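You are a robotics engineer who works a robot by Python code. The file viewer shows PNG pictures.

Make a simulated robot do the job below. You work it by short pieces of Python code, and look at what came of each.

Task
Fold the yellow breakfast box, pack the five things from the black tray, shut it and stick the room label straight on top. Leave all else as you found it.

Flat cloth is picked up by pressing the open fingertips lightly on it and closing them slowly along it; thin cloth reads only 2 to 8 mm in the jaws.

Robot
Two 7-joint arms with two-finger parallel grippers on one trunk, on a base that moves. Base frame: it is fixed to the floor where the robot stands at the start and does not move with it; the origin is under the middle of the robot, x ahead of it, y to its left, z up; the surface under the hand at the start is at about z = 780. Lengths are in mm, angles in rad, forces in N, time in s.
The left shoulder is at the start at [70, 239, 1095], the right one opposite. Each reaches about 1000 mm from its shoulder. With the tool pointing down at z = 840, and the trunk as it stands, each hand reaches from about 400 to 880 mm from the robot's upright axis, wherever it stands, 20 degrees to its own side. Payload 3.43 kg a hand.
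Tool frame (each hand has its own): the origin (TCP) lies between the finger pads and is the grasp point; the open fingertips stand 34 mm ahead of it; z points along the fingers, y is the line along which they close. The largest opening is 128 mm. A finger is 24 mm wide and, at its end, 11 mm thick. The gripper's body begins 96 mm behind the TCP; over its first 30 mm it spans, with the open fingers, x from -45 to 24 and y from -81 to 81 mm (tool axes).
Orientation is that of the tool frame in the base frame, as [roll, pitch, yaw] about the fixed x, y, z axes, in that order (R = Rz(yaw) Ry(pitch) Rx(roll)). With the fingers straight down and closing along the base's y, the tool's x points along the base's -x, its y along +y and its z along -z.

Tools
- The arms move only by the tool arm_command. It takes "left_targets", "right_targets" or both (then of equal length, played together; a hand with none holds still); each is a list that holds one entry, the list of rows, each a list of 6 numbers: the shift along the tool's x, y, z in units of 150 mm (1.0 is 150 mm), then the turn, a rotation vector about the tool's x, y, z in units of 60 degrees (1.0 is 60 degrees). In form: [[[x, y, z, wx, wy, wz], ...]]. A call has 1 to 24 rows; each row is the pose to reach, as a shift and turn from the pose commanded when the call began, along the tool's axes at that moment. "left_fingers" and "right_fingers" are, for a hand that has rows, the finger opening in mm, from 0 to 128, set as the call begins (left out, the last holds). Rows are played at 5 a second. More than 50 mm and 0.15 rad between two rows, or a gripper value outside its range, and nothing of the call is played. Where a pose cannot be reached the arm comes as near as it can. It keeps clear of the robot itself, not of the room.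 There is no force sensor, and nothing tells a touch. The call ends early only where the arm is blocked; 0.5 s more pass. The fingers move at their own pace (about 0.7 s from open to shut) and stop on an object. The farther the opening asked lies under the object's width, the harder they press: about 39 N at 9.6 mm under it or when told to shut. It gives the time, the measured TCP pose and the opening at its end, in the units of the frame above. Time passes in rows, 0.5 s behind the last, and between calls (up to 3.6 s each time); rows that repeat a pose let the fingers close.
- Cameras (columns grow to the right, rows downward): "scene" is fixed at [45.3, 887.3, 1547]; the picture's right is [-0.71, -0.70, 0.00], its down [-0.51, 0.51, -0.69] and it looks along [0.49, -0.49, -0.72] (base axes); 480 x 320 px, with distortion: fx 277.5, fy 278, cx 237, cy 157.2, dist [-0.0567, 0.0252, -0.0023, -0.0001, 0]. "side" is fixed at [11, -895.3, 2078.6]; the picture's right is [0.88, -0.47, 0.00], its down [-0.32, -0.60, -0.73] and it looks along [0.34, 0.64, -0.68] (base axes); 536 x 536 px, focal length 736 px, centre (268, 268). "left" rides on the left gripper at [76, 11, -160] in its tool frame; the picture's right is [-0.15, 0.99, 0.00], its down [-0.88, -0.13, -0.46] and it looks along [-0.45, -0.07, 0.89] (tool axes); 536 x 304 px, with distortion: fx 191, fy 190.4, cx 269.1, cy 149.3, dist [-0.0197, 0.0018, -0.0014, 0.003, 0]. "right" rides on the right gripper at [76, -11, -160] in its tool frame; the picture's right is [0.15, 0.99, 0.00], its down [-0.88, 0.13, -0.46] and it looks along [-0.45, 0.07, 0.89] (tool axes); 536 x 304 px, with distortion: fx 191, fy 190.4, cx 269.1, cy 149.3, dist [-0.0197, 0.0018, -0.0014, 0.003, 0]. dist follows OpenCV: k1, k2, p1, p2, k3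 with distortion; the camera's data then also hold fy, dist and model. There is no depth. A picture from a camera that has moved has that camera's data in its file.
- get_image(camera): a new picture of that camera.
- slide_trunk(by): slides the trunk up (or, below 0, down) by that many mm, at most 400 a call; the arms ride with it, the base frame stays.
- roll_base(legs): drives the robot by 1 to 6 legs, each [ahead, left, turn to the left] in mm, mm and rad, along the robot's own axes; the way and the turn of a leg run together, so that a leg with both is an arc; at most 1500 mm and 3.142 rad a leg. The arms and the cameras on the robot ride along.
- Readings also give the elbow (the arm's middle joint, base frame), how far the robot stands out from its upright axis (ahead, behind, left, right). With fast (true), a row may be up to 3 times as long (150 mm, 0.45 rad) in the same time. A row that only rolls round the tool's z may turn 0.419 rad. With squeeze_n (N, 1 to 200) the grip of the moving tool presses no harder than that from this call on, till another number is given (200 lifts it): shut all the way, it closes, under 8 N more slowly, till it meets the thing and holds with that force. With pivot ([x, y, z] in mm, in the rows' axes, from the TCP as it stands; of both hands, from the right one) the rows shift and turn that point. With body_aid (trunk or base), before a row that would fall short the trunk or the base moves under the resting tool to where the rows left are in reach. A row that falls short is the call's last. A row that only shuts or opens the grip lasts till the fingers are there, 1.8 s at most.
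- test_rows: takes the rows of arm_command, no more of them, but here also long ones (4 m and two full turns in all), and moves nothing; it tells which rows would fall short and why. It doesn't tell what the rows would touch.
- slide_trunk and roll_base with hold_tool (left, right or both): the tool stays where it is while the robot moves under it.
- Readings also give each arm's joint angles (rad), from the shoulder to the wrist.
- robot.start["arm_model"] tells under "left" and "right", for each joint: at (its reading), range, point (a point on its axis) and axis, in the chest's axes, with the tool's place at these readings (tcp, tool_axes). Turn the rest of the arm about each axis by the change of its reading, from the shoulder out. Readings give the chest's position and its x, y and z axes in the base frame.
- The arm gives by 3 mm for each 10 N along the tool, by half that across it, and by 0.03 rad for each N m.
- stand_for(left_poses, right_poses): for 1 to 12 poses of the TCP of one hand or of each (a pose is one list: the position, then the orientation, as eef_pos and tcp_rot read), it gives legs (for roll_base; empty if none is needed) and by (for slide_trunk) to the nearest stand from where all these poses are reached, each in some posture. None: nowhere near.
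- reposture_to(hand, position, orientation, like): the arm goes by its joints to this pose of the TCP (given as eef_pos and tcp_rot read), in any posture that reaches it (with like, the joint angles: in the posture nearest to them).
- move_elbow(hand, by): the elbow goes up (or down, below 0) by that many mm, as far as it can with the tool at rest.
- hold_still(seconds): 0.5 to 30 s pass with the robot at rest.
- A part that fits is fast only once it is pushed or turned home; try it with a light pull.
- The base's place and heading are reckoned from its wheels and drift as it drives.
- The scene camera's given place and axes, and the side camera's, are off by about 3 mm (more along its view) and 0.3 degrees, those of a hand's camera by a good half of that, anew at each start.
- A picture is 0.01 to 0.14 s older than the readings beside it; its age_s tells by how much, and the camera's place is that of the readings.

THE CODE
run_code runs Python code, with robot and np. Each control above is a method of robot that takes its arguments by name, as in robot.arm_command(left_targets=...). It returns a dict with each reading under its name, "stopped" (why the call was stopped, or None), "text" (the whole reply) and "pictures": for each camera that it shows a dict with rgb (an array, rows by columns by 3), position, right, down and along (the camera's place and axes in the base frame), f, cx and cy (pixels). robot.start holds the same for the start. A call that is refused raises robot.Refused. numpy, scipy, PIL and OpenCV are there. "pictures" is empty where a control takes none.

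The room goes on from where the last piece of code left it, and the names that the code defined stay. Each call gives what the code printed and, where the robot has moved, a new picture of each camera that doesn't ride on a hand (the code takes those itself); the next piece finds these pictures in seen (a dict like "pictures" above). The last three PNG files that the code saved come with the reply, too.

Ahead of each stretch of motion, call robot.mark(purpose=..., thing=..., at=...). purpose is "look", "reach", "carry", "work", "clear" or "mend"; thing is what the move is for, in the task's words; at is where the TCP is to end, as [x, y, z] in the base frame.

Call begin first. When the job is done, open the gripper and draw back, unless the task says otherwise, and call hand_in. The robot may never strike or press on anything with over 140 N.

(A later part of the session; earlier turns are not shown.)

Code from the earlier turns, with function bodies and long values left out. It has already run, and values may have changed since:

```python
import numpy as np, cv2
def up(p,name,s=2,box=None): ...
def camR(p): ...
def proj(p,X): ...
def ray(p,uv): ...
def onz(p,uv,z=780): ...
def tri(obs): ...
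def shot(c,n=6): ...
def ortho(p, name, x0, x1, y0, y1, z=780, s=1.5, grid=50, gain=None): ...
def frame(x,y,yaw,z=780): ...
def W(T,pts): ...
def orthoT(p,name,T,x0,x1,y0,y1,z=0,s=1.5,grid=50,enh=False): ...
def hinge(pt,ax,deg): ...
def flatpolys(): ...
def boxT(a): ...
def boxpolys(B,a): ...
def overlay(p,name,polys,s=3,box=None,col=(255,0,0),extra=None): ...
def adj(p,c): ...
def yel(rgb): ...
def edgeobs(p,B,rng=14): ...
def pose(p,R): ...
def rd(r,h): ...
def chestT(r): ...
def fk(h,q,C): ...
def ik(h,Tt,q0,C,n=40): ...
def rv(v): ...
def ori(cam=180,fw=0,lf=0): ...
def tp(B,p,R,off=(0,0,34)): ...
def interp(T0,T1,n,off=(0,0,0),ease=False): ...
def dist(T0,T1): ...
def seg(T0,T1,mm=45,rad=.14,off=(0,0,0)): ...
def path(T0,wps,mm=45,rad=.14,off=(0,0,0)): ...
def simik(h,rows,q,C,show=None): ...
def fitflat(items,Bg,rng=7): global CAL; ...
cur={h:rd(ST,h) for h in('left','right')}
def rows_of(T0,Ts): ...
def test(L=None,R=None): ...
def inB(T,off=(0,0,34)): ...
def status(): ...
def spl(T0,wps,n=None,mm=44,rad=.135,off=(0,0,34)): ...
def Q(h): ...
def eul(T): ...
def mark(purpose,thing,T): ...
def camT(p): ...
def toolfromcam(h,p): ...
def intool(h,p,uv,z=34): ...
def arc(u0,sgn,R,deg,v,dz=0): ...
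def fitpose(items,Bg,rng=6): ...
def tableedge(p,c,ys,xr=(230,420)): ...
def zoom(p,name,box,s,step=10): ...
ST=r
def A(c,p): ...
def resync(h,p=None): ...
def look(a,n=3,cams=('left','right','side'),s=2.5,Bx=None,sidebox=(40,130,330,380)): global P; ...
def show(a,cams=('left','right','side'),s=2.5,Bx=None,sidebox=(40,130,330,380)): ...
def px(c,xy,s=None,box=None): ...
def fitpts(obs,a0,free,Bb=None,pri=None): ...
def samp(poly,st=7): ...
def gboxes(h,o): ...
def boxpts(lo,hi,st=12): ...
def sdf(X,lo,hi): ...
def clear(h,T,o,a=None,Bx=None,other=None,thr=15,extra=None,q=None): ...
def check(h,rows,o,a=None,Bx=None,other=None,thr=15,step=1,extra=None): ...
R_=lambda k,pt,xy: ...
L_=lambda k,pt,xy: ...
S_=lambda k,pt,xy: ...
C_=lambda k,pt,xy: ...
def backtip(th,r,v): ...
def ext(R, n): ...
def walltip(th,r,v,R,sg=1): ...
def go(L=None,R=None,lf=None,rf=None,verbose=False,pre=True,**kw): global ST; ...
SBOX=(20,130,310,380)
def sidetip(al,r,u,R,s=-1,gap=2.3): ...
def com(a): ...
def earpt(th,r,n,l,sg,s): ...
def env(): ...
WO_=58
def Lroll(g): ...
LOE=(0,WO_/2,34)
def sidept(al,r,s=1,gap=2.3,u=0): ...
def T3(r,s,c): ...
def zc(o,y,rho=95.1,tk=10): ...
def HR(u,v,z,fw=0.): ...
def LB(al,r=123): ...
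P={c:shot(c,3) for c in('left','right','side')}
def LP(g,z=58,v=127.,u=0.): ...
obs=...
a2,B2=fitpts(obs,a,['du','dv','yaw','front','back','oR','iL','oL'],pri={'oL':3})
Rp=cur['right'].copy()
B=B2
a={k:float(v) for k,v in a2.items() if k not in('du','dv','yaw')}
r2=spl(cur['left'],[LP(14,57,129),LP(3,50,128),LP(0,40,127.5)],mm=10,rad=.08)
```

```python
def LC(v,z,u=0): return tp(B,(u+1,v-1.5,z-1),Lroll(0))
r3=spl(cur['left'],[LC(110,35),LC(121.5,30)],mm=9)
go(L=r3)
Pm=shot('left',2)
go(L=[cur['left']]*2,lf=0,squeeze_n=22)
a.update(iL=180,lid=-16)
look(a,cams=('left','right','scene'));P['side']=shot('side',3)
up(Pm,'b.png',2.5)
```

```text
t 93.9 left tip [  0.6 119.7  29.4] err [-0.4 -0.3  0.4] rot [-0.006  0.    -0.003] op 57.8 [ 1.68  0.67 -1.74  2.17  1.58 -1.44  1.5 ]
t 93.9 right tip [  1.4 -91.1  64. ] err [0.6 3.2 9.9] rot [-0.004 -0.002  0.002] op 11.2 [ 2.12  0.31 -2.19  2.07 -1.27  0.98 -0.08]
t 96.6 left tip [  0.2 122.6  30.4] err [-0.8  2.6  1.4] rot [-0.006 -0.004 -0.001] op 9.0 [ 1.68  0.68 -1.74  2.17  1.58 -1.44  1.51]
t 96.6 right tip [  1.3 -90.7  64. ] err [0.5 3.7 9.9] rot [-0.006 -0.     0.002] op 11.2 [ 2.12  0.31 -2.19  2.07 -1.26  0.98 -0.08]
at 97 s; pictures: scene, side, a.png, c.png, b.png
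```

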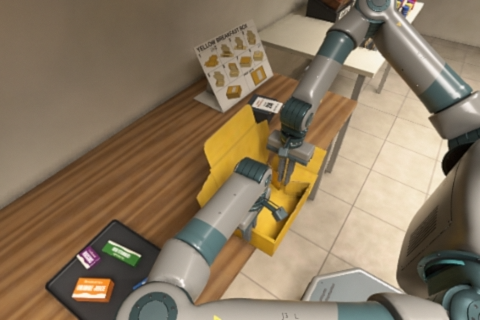

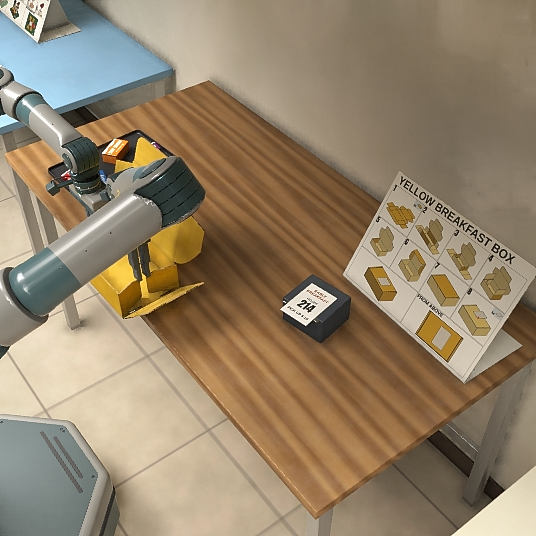

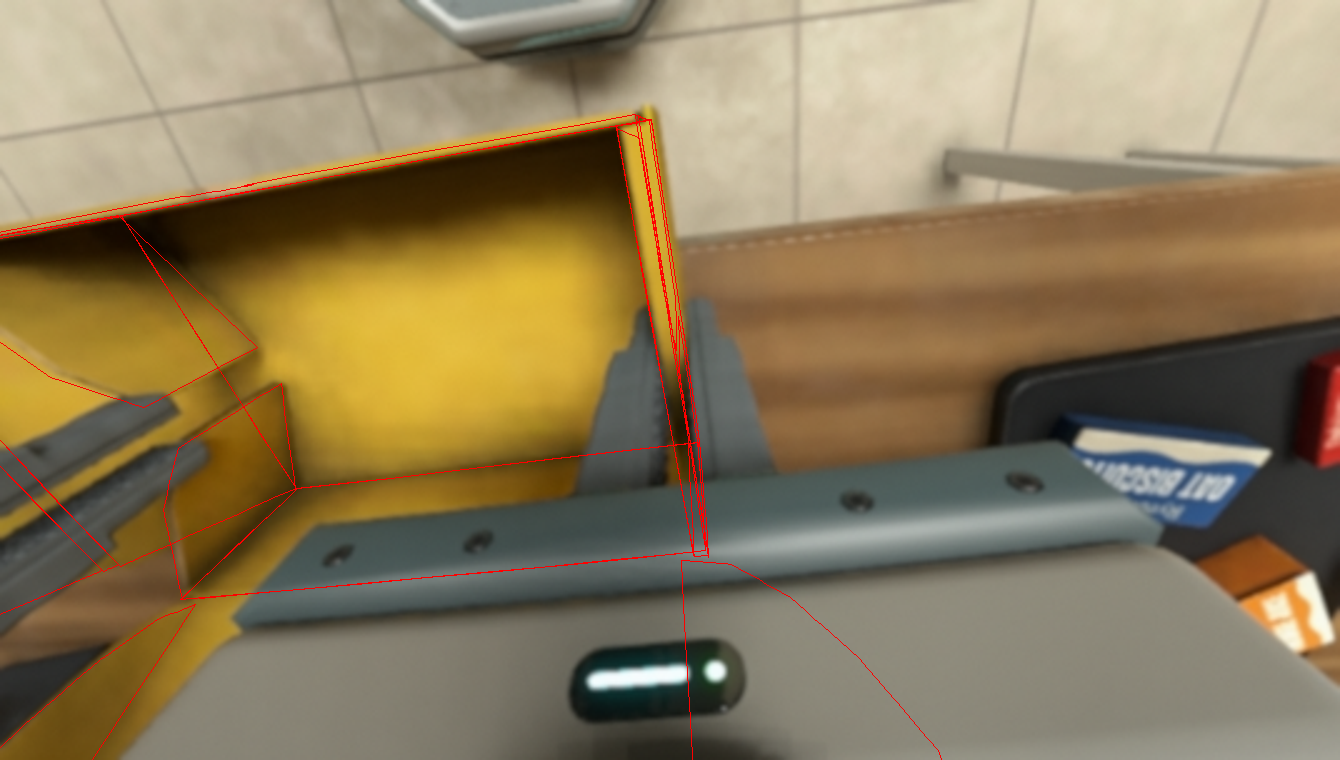

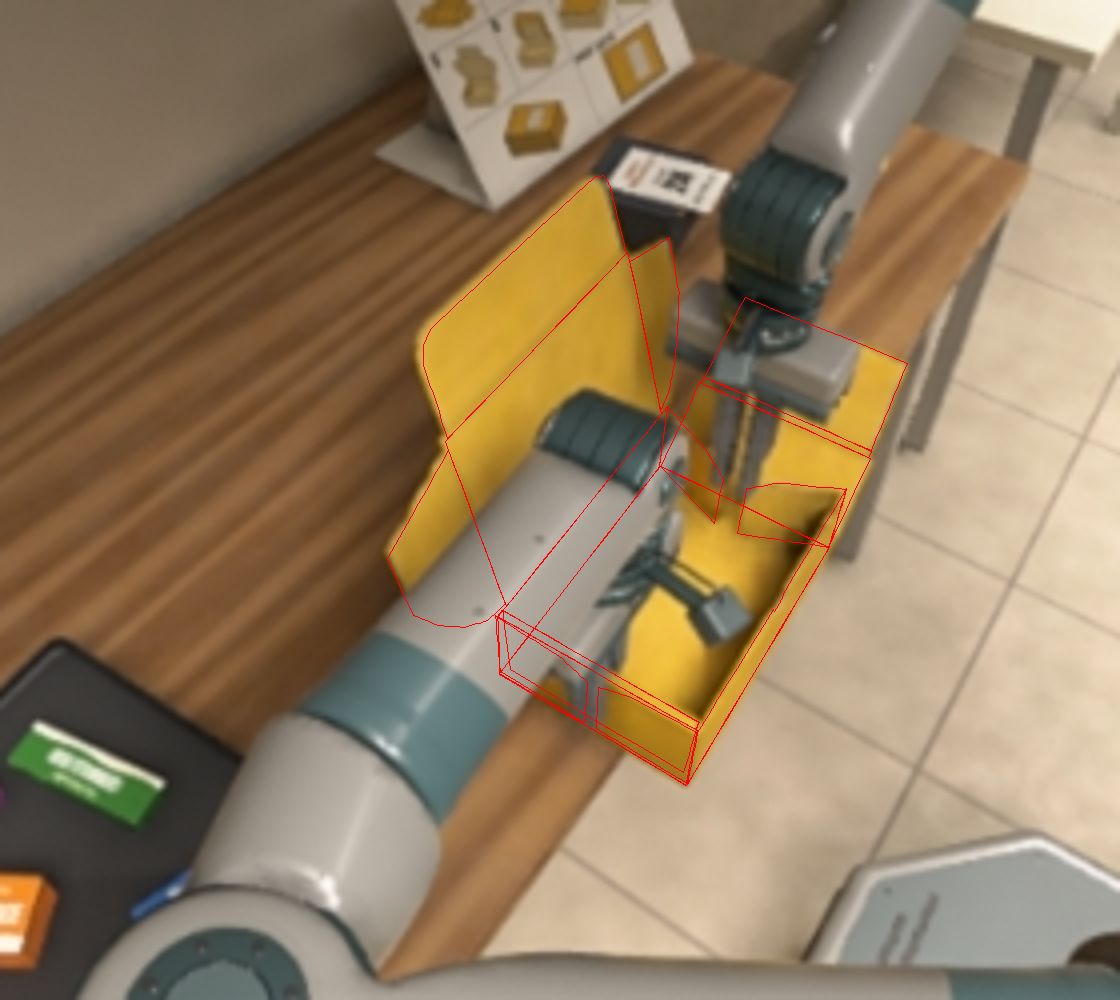

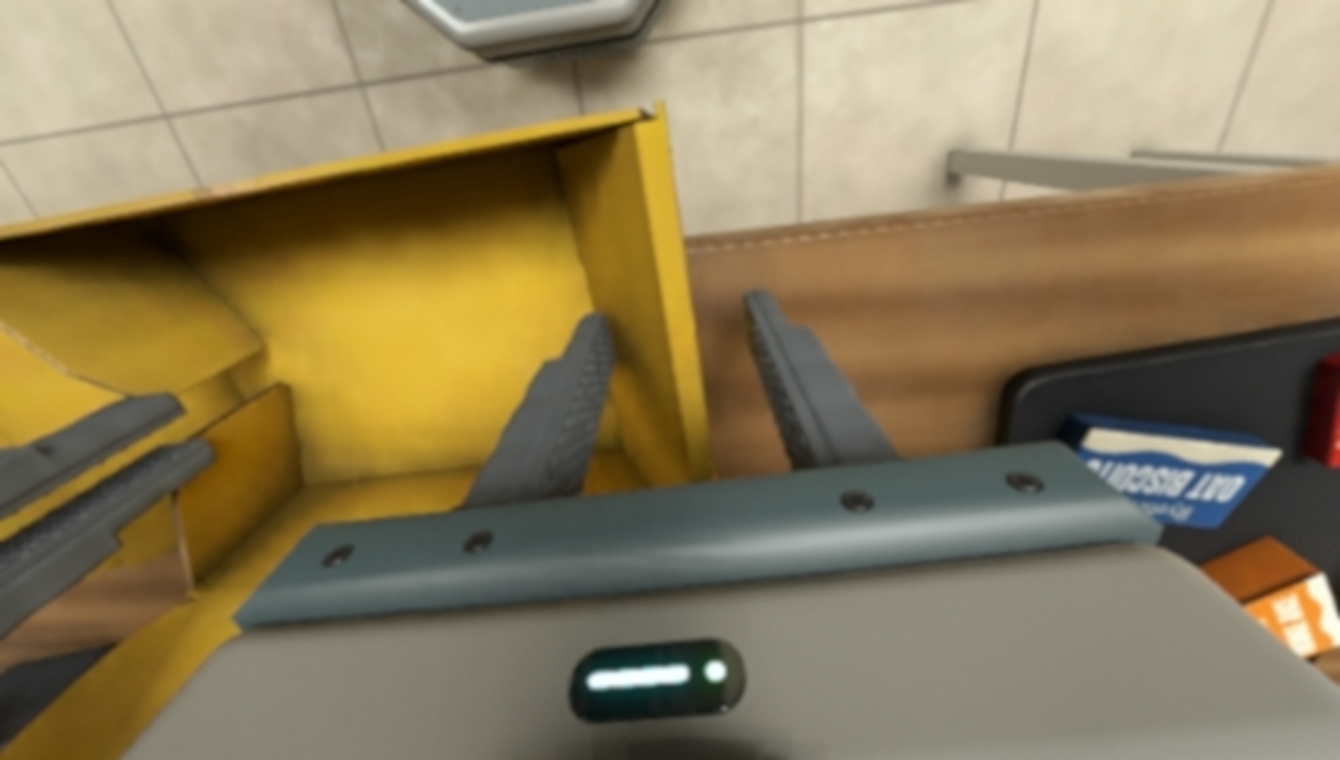

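```python
print(ST['text']); print([k for k in ST])
P['left']=shot('left',6)
up(P['left'],'a.png',8,(215,30,325,150))
up(P['side'],'b.png',8,(40,180,160,290))
```

```text
time_s: 96.6
left_eef_pos: [299.8, 588.3, 846.7]
left_tcp_rot: [-3.136, 0.004, -2.951]
left_opening: 9.0
left_joint angles: [1.676, 0.675, -1.737, 2.173, 1.576, -1.438, 1.508]
left_elbow: [180.9, 904.0, 1129.8]
right_eef_pos: [341.4, 379.1, 880.3]
right_tcp_rot: [3.135, 0.006, 1.762]
right_opening: 11.2
right_joint angles: [2.121, 0.309, -2.189, 2.073, -1.265, 0.981, -0.08]
right_elbow: [335.1, 89.9, 1299.2]
left joints allow a turn about the tool's z of: [4.363, -1.396]
trunk travel left (down, up): [-577.0, 363.0]
robot x, y, heading: [-157.5, 357.6, 0.172]
stands out: [556.0, 299.0, 557.0, 420.0]
chest position: [-150.3, 355.5, 1094.9]
chest axes: [[0.9849, 0.1732, -0.0025], [-0.1732, 0.9849, -0.0014], [0.0022, 0.0018, 1.0]]
['stopped', 'text', 'time_s', 'left_eef_pos', 'left_tcp_rot', 'left_opening', 'left_joint angles', 'left_elbow', 'right_eef_pos', 'right_tcp_rot', 'right_opening', 'right_joint angles', 'right_elbow', "left joints allow a turn about the tool's z of", 'trunk travel left (down, up)', 'robot x, y, heading', 'stands out', 'chest position', 'chest axes', 'pictures']
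at 97 s; pictures: a.png, b.png
```

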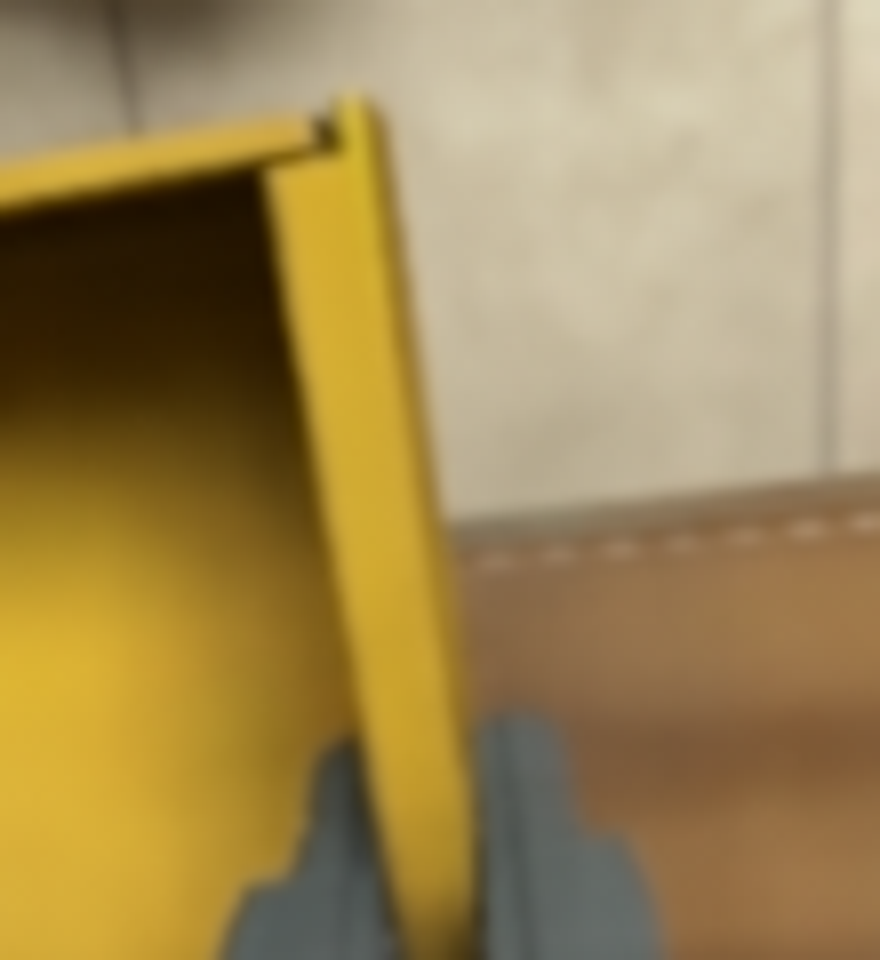

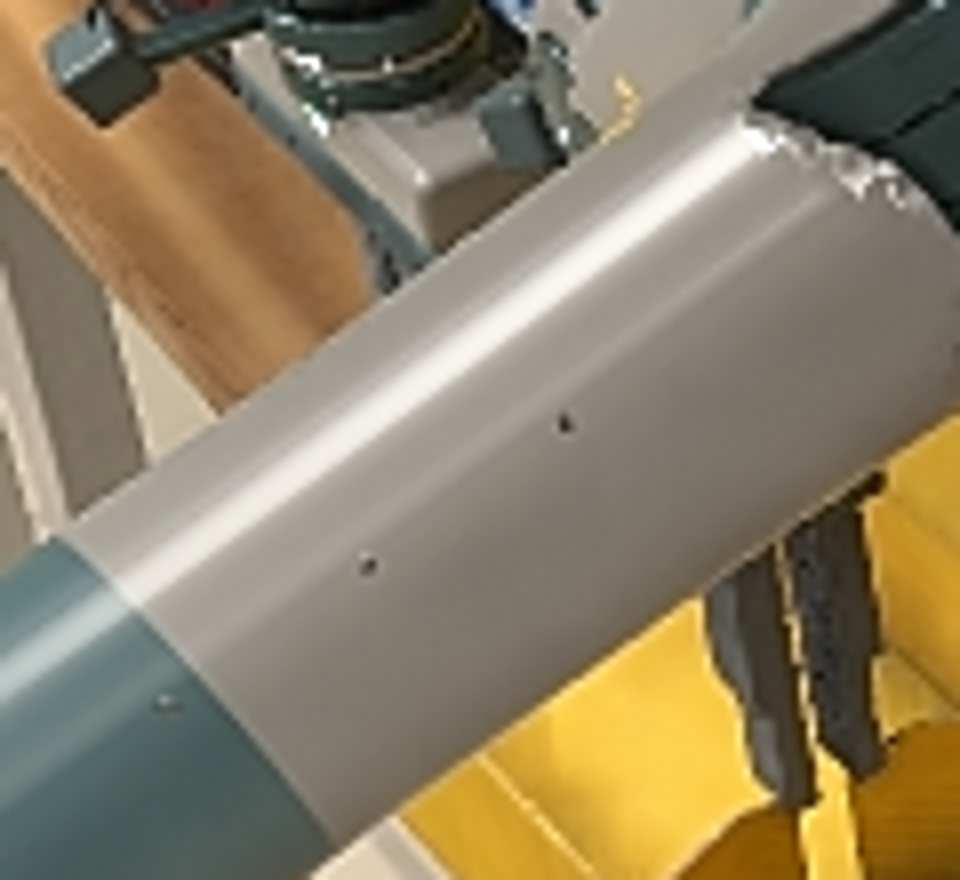

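```python
go(L=[LC(123.5,25),LC(123.5,20)])
Pm=shot('left',4);up(Pm,'b.png',8,(215,30,325,150))
go(L=[LC(123.5,26)],lf=40)
P['left']=shot('left',4);up(P['left'],'a.png',2.5);up(P['left'],'c.png',8,(215,30,325,150))
```

```text
t 97.5 left tip [  0.2 122.8  30.4] err [-0.8  0.8 11.4] rot [-0.002 -0.003  0.001] op 8.5 [ 1.67  0.68 -1.74  2.17  1.58 -1.44  1.5 ]
t 97.5 right tip [  1.3 -90.9  64.1] err [ 0.5  3.5 10. ] rot [-0.003 -0.007  0.002] op 11.3 [ 2.12  0.31 -2.19  2.07 -1.27  0.98 -0.08]
t 98.5 left tip [  0.2 123.   26.5] err [-0.8  1.   1.5] rot [-0.004 -0.003  0.001] op 39.8 [ 1.67  0.68 -1.74  2.17  1.57 -1.44  1.51]
t 98.5 right tip [  1.4 -90.9  63.9] err [0.6 3.4 9.8] rot [-0.004 -0.001  0.   ] op 11.2 [ 2.12  0.31 -2.19  2.07 -1.26  0.98 -0.08]
at 99 s; pictures: scene, side, b.png, a.png, c.png
```

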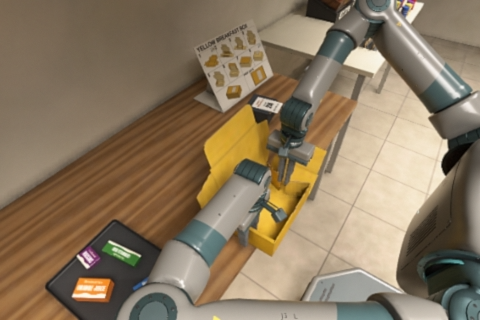

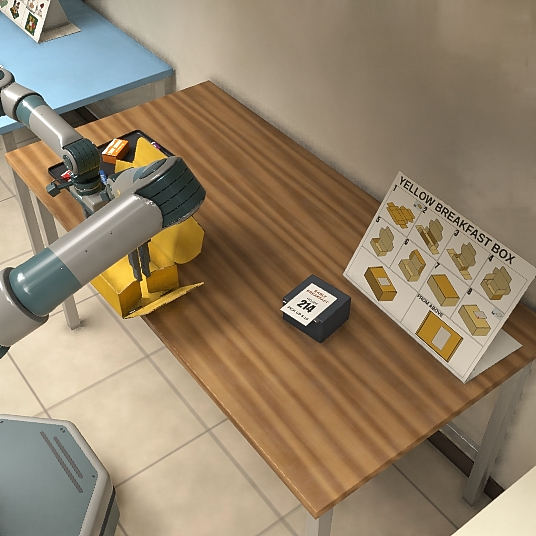

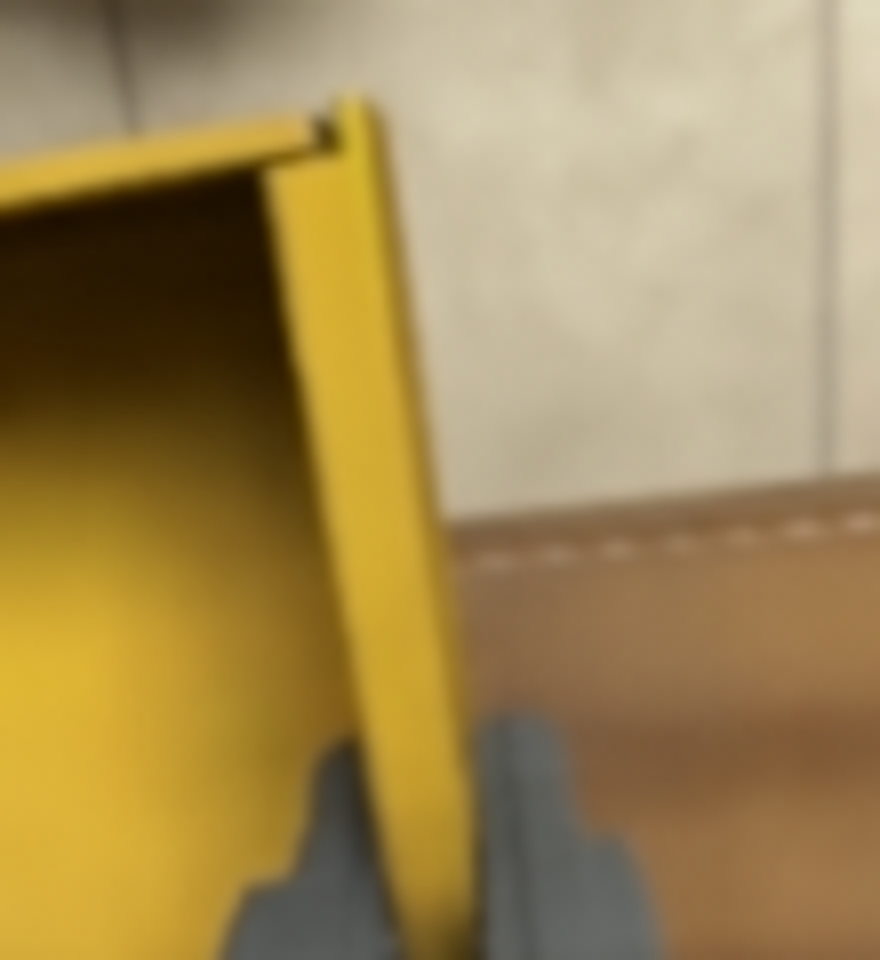

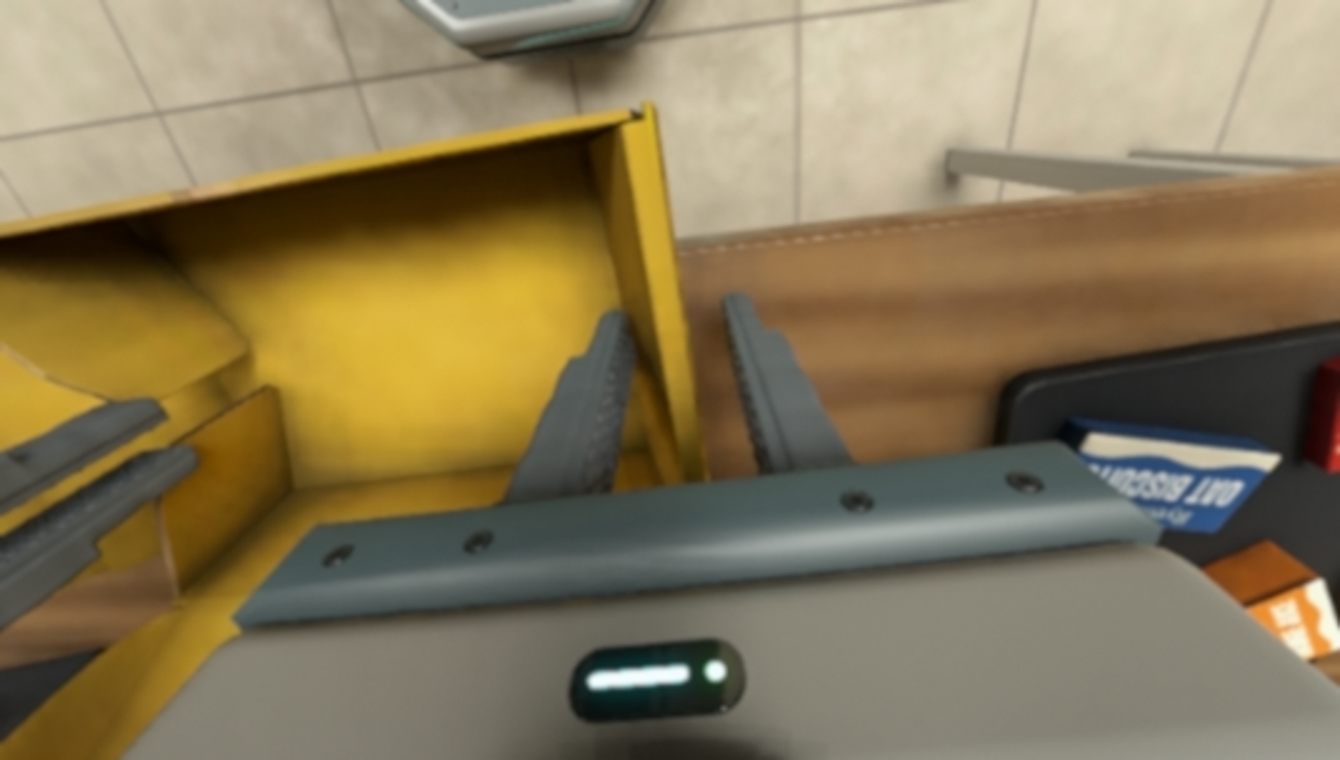

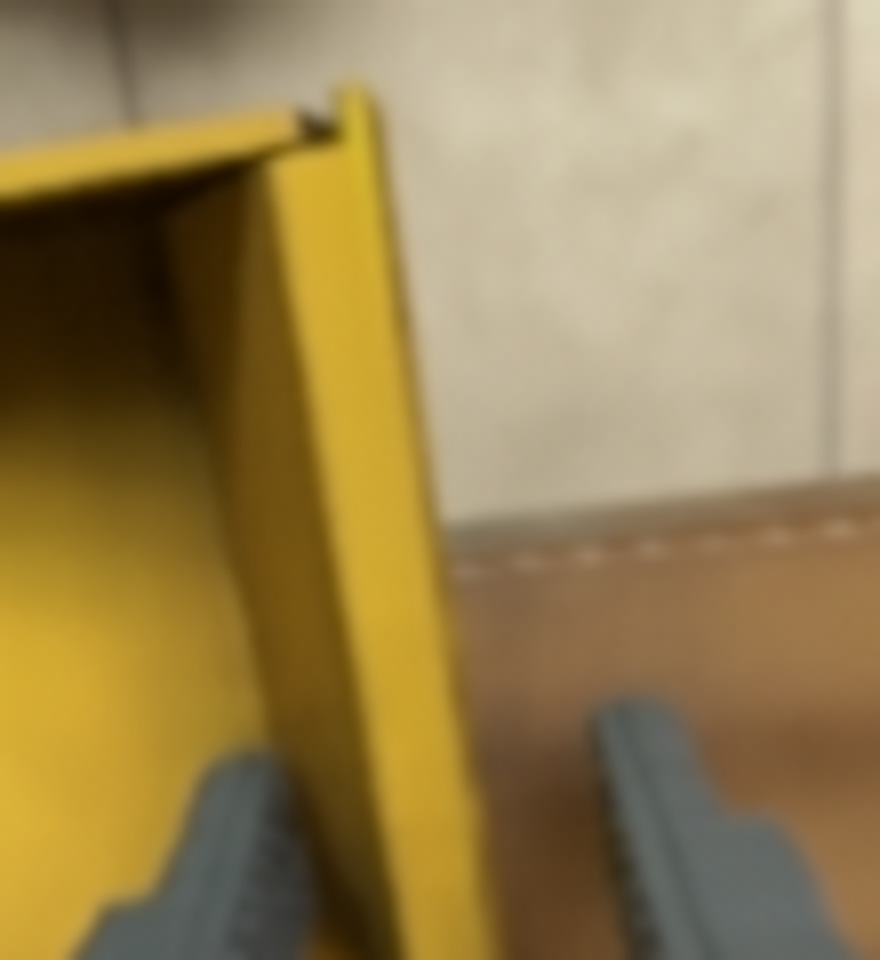

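```python
def LT(g,v,z,u=0): return tp(B,(u+1,v-1.0,z-1),Lroll(g))
r4=[LT(-4,126.5,34)]
check('left',r4+[LT(-4,126.5,20)],10,None,other=(rd(ST,'right'),12),thr=12)
mark('mend','yellow breakfast box: left inner wall tabs',LT(-4,126.5,22))
go(L=r4)
go(L=[cur['left']],lf=0,squeeze_n=18)
go(L=[LT(-4,126.5,26),LT(-4,126.5,19),LT(-4,126.5,13)])
Pm=shot('left',4);up(Pm,'a.png',2.5);up(Pm,'b.png',8,(215,30,325,150))
```

```text
0 [  1. 125.  33.] 
1 [  1. 125.  19.] 
t 99.2 left tip [  0.3 125.9  34.2] err [-0.7  0.4  1.2] rot [-0.005  0.001 -0.   ] op 39.8 [ 1.7   0.64 -1.75  2.16  1.59 -1.49  1.53]
t 99.2 right tip [  1.4 -91.   63.9] err [0.6 3.3 9.8] rot [-0.004 -0.001  0.   ] op 11.2 [ 2.12  0.31 -2.19  2.07 -1.26  0.98 -0.08]
t 101.3 left tip [  0.5 123.5  34.2] err [-0.5 -2.   1.2] rot [-0.023 -0.003 -0.001] op 10.3 [ 1.69  0.65 -1.74  2.16  1.59 -1.48  1.52]
t 101.3 right tip [  1.5 -91.3  64. ] err [0.7 3.1 9.9] rot [-0.004 -0.003  0.   ] op 11.3 [ 2.12  0.31 -2.19  2.07 -1.26  0.98 -0.08]
t 102.7 left tip [  1.  124.3  19.1] err [ 0.  -1.2  7.1] rot [-0.037 -0.008 -0.002] op 9.9 [ 1.66  0.66 -1.75  2.16  1.55 -1.46  1.52]
t 102.7 right tip [  0.9 -93.3  62.5] err [0.1 1.1 8.4] rot [-0.005 -0.006  0.001] op 11.6 [ 2.12  0.31 -2.19  2.07 -1.27  0.98 -0.08]
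at 103 s; pictures: scene, side, a.png, b.png
```

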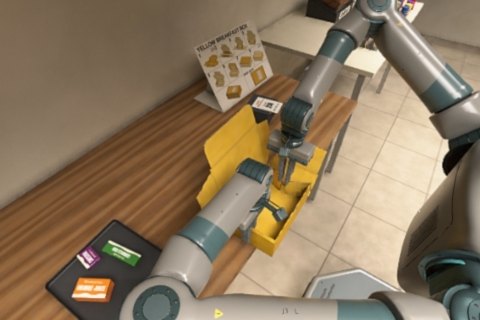

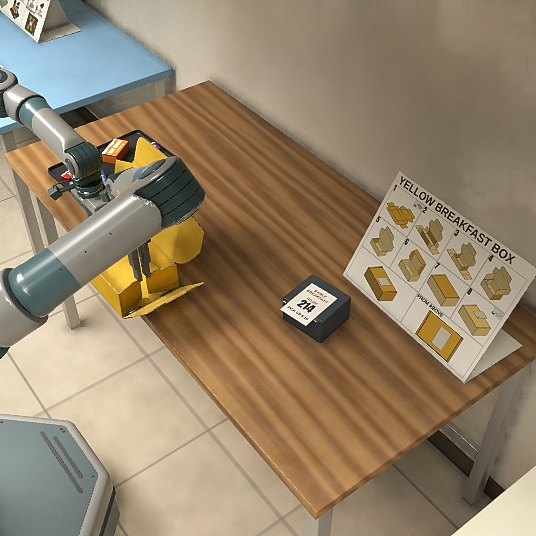

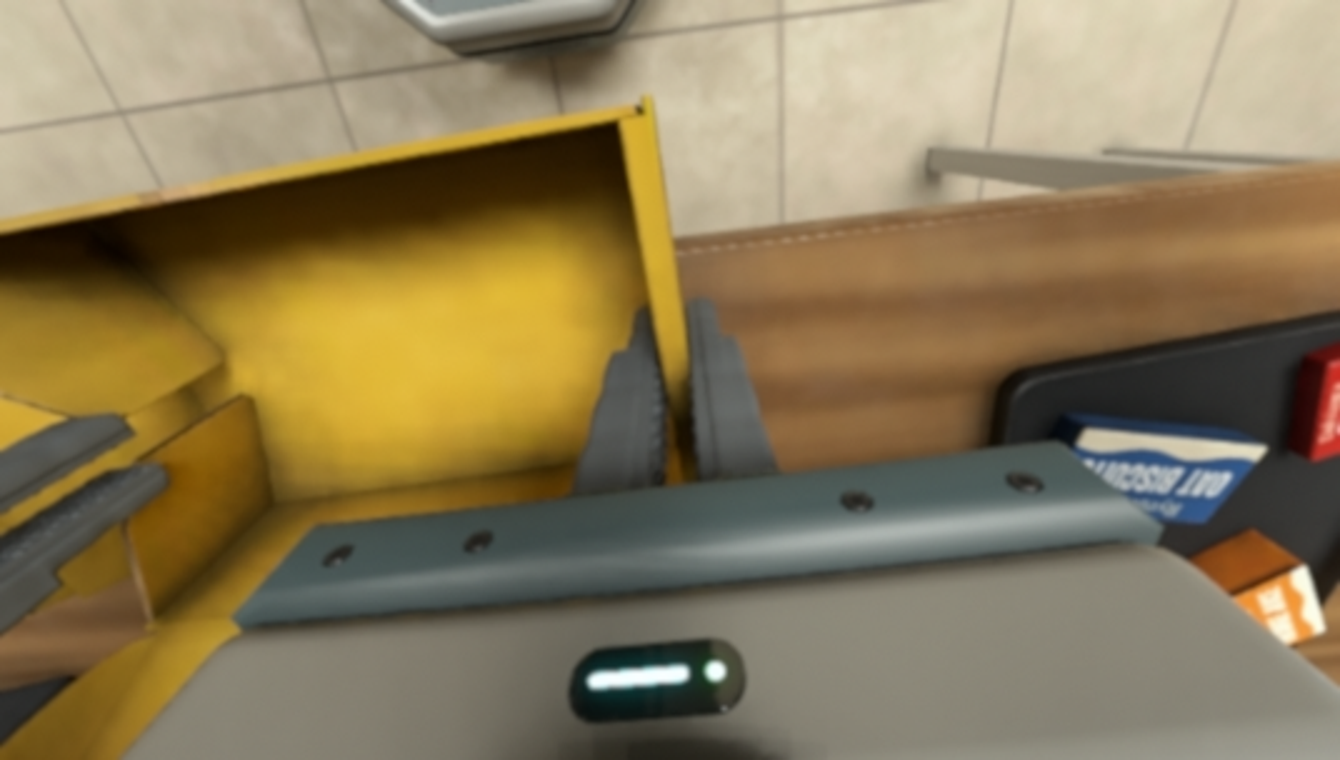

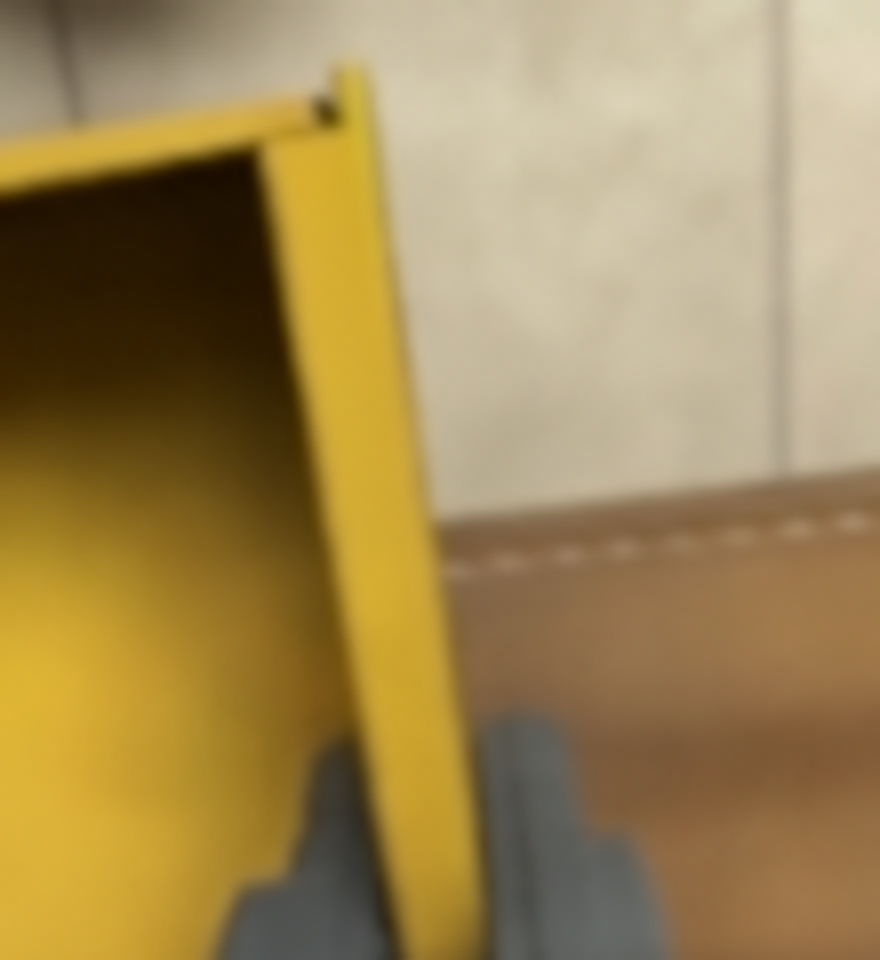

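```python
go(L=[LT(-2,124.5,21)],lf=36)
P['left']=shot('left',4);up(P['left'],'a.png',2.5);up(P['left'],'b.png',8,(215,30,325,150))
P['right']=shot('right',3);up(P['right'],'c.png',2.5)
```

```text
t 104.2 left tip [  0.8 125.3  19.6] err [-0.2  1.8 -0.4] rot [-0.003 -0.004 -0.   ] op 36.2 [ 1.66  0.66 -1.76  2.16  1.54 -1.45  1.52]
t 104.2 right tip [  0.4 -91.7  63.5] err [-0.4  2.7  9.4] rot [-0.006 -0.003  0.001] op 11.7 [ 2.12  0.3  -2.19  2.08 -1.28  0.98 -0.07]
at 104 s; pictures: scene, side, a.png, b.png, c.png
```

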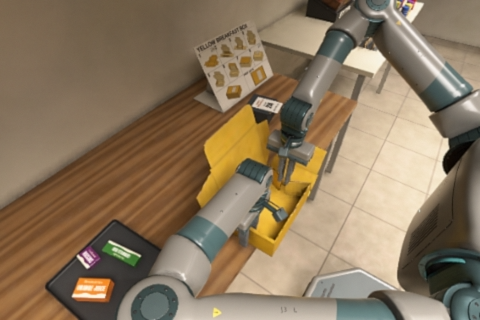

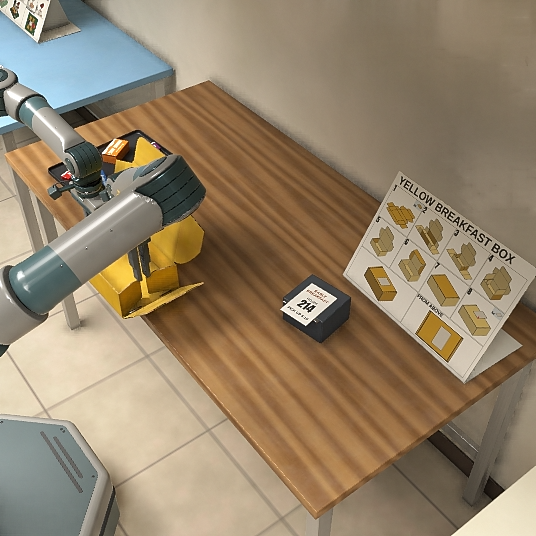

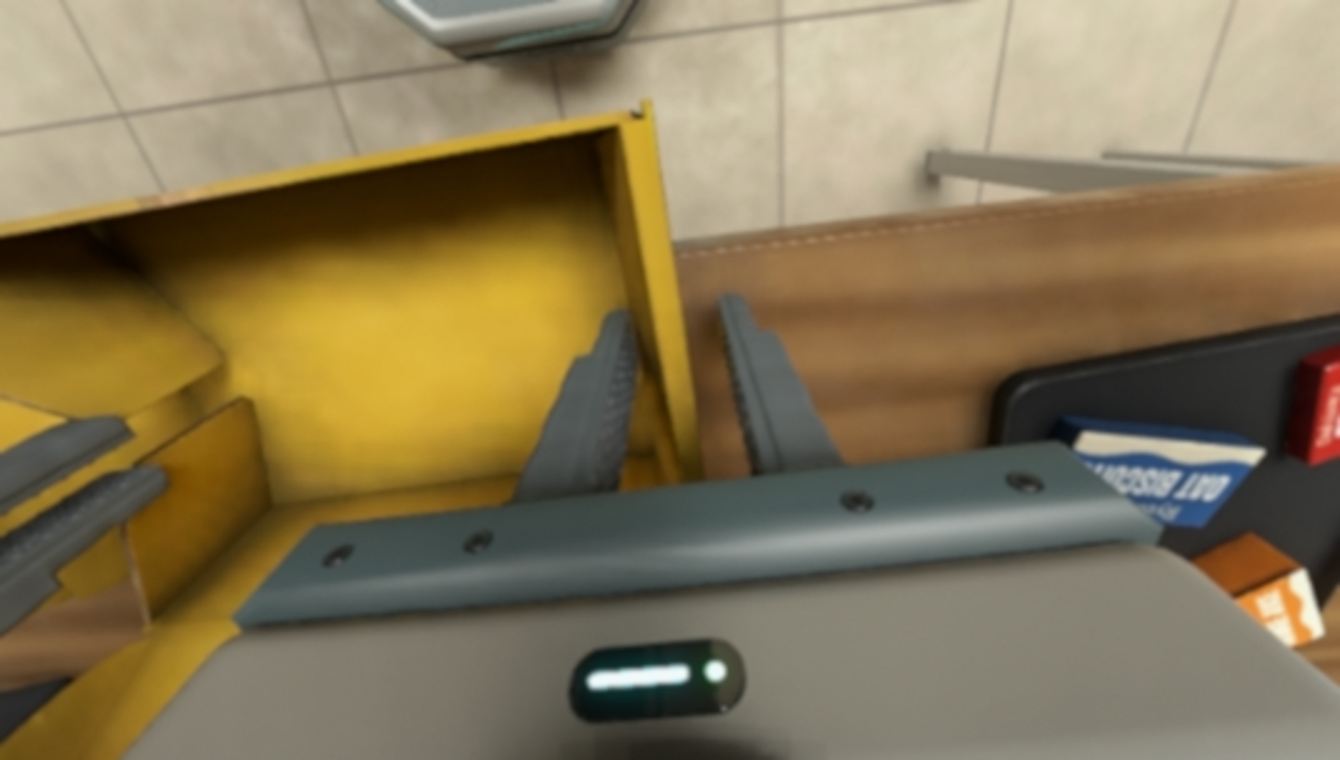

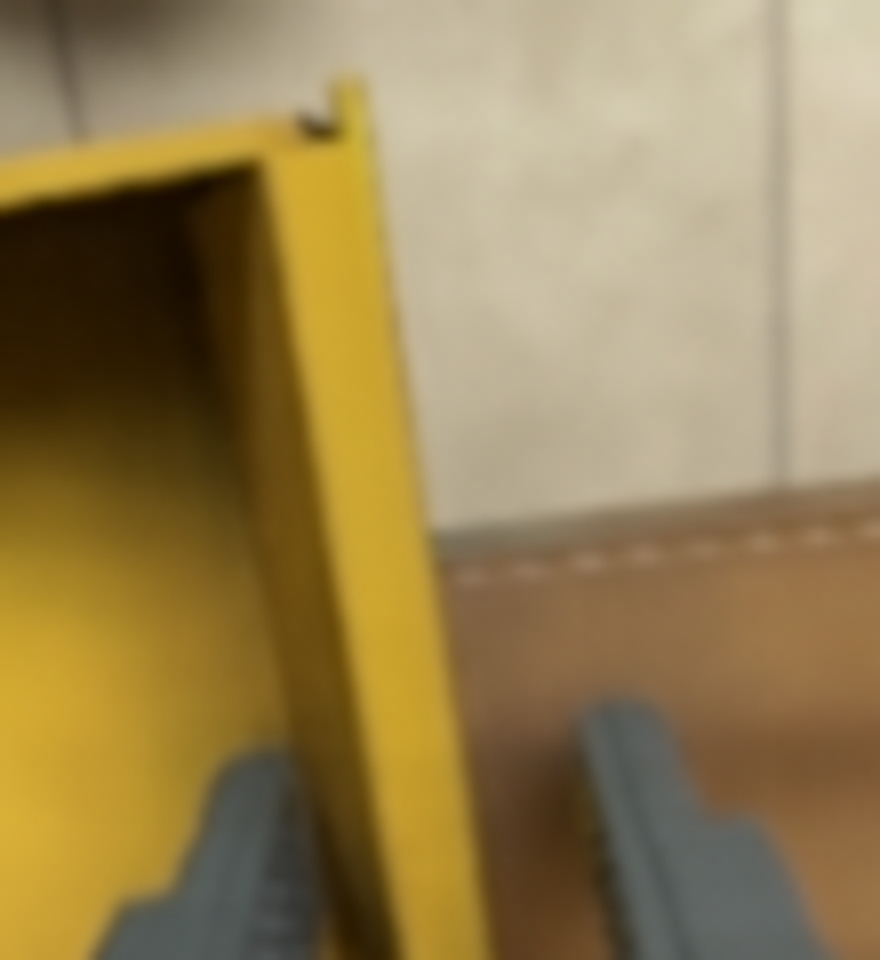

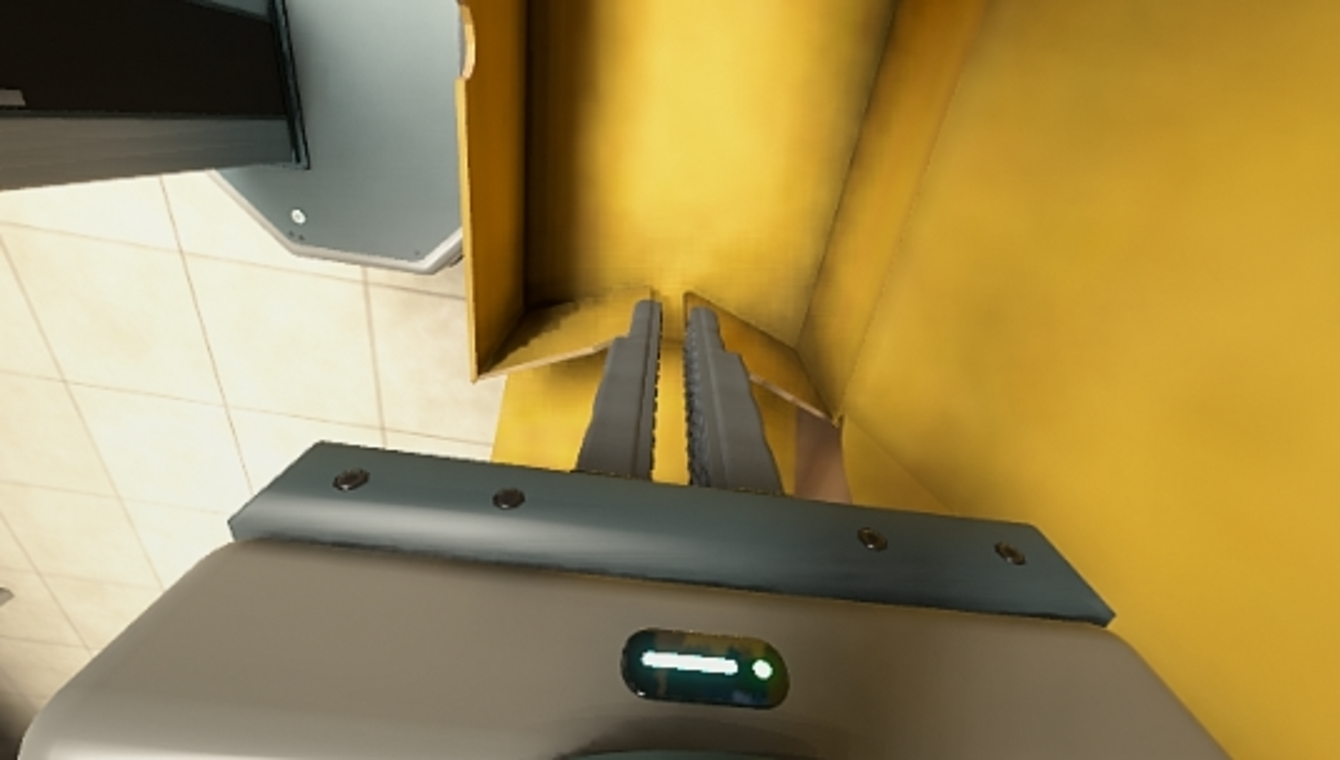

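```python
Bi=np.linalg.inv(B);pl=A('left',P['left'])
def Lz(xy,z,s=8,box=(215,30)): return W(Bi,onz(pl,px('left',xy,s,box)[None],782.3+z)).round(1)
for nm,xy in[('inner front',(262,158)),('inner far',(400,955)),('outer front',(366,80)),('outer far',(494,955)),('seam',(342,143))]: print(nm,Lz(xy,85))
print('front wall top',Lz((0,160),80),Lz((300,117),80),Lz((0,208),80))
print(inB(toolfromcam('left',P['left'])).round(1),inB(rd(ST,'left')).round(1))
a.update(lid=-16,iL=180,oL=90)
Lp=LT(-3,125.5,26,36)
RP=ori(90,0,-55);TE_=(-12,0,34)
Rtop=tp(B,(-8,120,86),RP,TE_)
print(clear('left',Lp,10,a,thr=20))
print(clear('right',Rtop,0,a|{'feR':85,'beR':85},other=(Lp,10),thr=20))
Rup=cur['right'].copy();Rup[2,3]+=30
wR=[Rup,tp(B,(-2,-60,115),ori(90,0,-14)),tp(B,(-6,30,120),ori(90,0,-40)),tp(B,(-8,100,108),ori(90,0,-54),TE_),tp(B,(-8,119,95),RP,TE_)]
rR=spl(cur['right'],wR)
check('right',rR,0,a|{'feR':85,'beR':85},other=(Lp,10),thr=14);test(R=rR)
```

```text
inner front [-80.5 121.1  85. ]
inner far [-13.3 120.9  85. ]
outer front [-84.4 129.5  85. ]
outer far [-11.9 129.6  85. ]
seam [-80.6 127.1  85. ]
front wall top [-83.5 100.8  80. ] [-82.9 124.1  80. ] [-80.3  99.9  80. ]
[ -0.3 126.1  17.8] [  0.8 125.3  19.6]
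[(-1.4, 'f-', 'iL'), (0.4, 'F-', 'iL'), (0.5, 'F+', 'oL'), (1.4, 'F+', 'bL'), (1.8, 'F+', 'beL'), (1.9, 'f+', 'oL'), (2.6, 'F-', 'bL'), (2.8, 'f+', 'beL'), (5.7, 'f-', 'beL'), (6.7, 'f-', 'oL'), (7.4, 'F-', 'beL'), (8.5, 'F+', 'iL'), (8.5, 'F-', 'oL'), (9.9, 'f+', 'iL'), (18.0, 'body', 'lid'), (19.0, 'body', 'dL')]
[(0.8, 'body', 'o_body'), (2.0, 'F+', 'o_body'), (2.2, 'f+', 'bL'), (2.2, 'f-', 'bL'), (3.6, 'f+', 'iL'), (3.6, 'f-', 'iL'), (6.6, 'f+', 'oL'), (6.6, 'f-', 'oL'), (14.9, 'f-', 'feL'), (15.0, 'F+', 'o_F-'), (19.0, 'F-', 'o_body'), (19.7, 'f+', 'feL'), (21.0, 'f+', 'o_F+'), (21.0, 'f+', 'o_F-'), (23.5, 'F+', 'o_F+'), (30.1, 'f+', 'o_body'), (30.5, 'cam', 'o_wrist'), (32.0, 'F-', 'o_F-'), (32.0, 'f-', 'o_F+'), (32.0, 'f-', 'o_F-'), (34.7, 'f-', 'o_body'), (35.1, 'f+', 'o_f-'), (35.5, 'f+', 'o_f+'), (36.8, 'F-', 'o_F+')]
0 [  1. -93.  90.] 
1 [ -1. -76. 109.] 
2 [ -2. -55. 116.] 
3 [ -3. -33. 118.] 
4 [ -5. -10. 119.] 
5 [ -6.  17. 120.] f+/o_body:23 f-/o_body:28 F+/o_body:30
6 [ -7.  50. 120.] F+/o_body:3 f+/o_body:7 f-/o_body:18 F-/o_body:18
7 [ -8.  91. 119.] F+/o_body:2 f+/o_body:8 F-/o_body:19 f-/o_body:19 f+/o_F-:21 F+/o_F-:28 body/o_body:28 f-/o_F-:32
8 [ -8. 126. 105.] F+/o_body:2 body/o_body:2 f+/bL:11 f-/bL:11 f+/iL:12 f-/iL:12 f+/oL:14 f-/oL:14
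every row is in reach
at 104 s; pictures: scene, side
```

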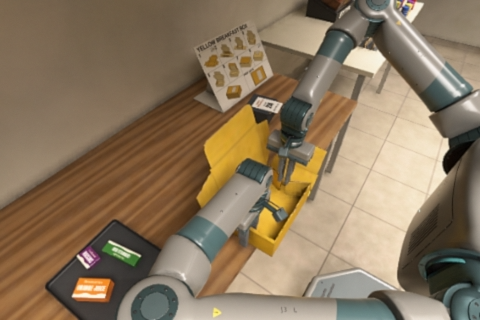

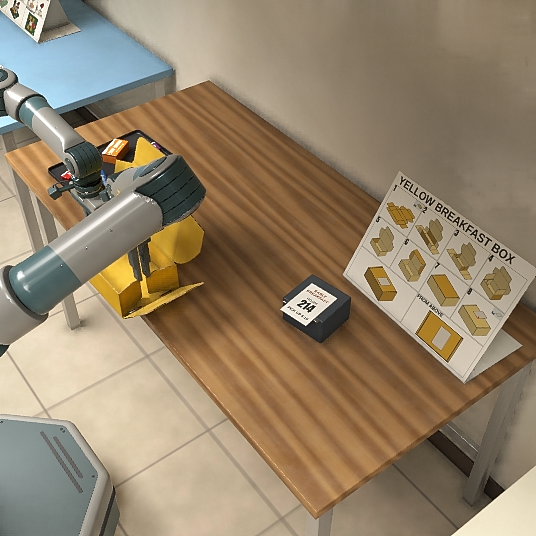

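```python
Lp=LT(-3,125.5,32,42)
print([c for c in clear('left',Lp,10,a,thr=20) if c[1] not in('f+','f-','F+','F-')])
def RPf(t,y): return rv([0,0,-y])@ori(90,0,-t)
for t,y,u in[(62,20,-15),(65,15,-15),(66,22,-12)]:
    RP=RPf(t,y);Rtop=tp(B,(u,119.5,86),RP,TE_)
    print(t,y,u,(np.linalg.inv(B)@Rtop)[:3,2].round(2),[c for c in clear('right',Rtop,0,a|{'feR':85,'beR':85},other=(Lp,10),thr=14)][:9])
RP=RPf(64,20)
wR=[Rup,tp(B,(-8,-65,112),RPf(14,4)),tp(B,(-28,5,112),RPf(44,14)),tp(B,(-26,80,103),RPf(61,19),TE_),tp(B,(-15,118,94),RP,TE_)]
rR=spl(cur['right'],wR)
check('right',rR,0,a|{'feR':85,'beR':85},other=(Lp,10),thr=14);test(R=rR);simik('right',rR,Q('right'),chestT(ST))
```

```text
[(13.8, 'body', 'lid'), (14.7, 'body', 'dL')]
62 20 -15 [ 0.3   0.83 -0.47] [(2.0, 'f+', 'bL'), (2.1, 'f-', 'bL'), (3.0, 'f+', 'iL'), (3.4, 'f-', 'iL'), (4.1, 'f-', 'oL'), (7.3, 'f+', 'oL'), (11.3, 'f-', 'feL'), (29.3, 'body', 'o_body'), (30.8, 'f+', 'o_F+')]
65 15 -15 [ 0.23  0.88 -0.42] [(2.0, 'f+', 'bL'), (2.1, 'f-', 'bL'), (3.0, 'f+', 'iL'), (3.4, 'f-', 'iL'), (4.7, 'f-', 'oL'), (7.3, 'f+', 'oL'), (11.3, 'f-', 'feL'), (29.2, 'body', 'o_body'), (31.8, 'f+', 'o_F+')]
66 22 -12 [ 0.34  0.85 -0.41] [(2.0, 'f+', 'bL'), (2.1, 'f-', 'bL'), (3.0, 'f+', 'iL'), (3.4, 'f-', 'iL'), (3.8, 'f-', 'oL'), (7.3, 'f+', 'oL'), (12.6, 'f-', 'feL'), (28.2, 'f+', 'o_F+'), (29.5, 'f+', 'o_F-')]
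0 [  0. -93.  91.] 
1 [ -5. -76. 109.] 
2 [-10. -59. 112.] 
3 [-16. -44. 112.] 
4 [-22. -29. 112.] 
5 [-27. -11. 112.] 
6 [-28.  11. 112.] 
7 [-27.  44. 113.] 
8 [-24.  82. 113.] 
9 [-13. 123. 105.] f-/bL:10 f+/bL:10 f+/iL:11 f-/iL:11 f-/oL:12 f+/oL:14 f+/o_F+:31 f+/o_F-:32
every row is in reach
 right n 10 err 0.0 margin 0.13 [ 1.38  0.48 -1.67  2.31 -2.7   0.73  1.03] elbow [ 367.   30. 1021.]
at 104 s; pictures: scene, side
```

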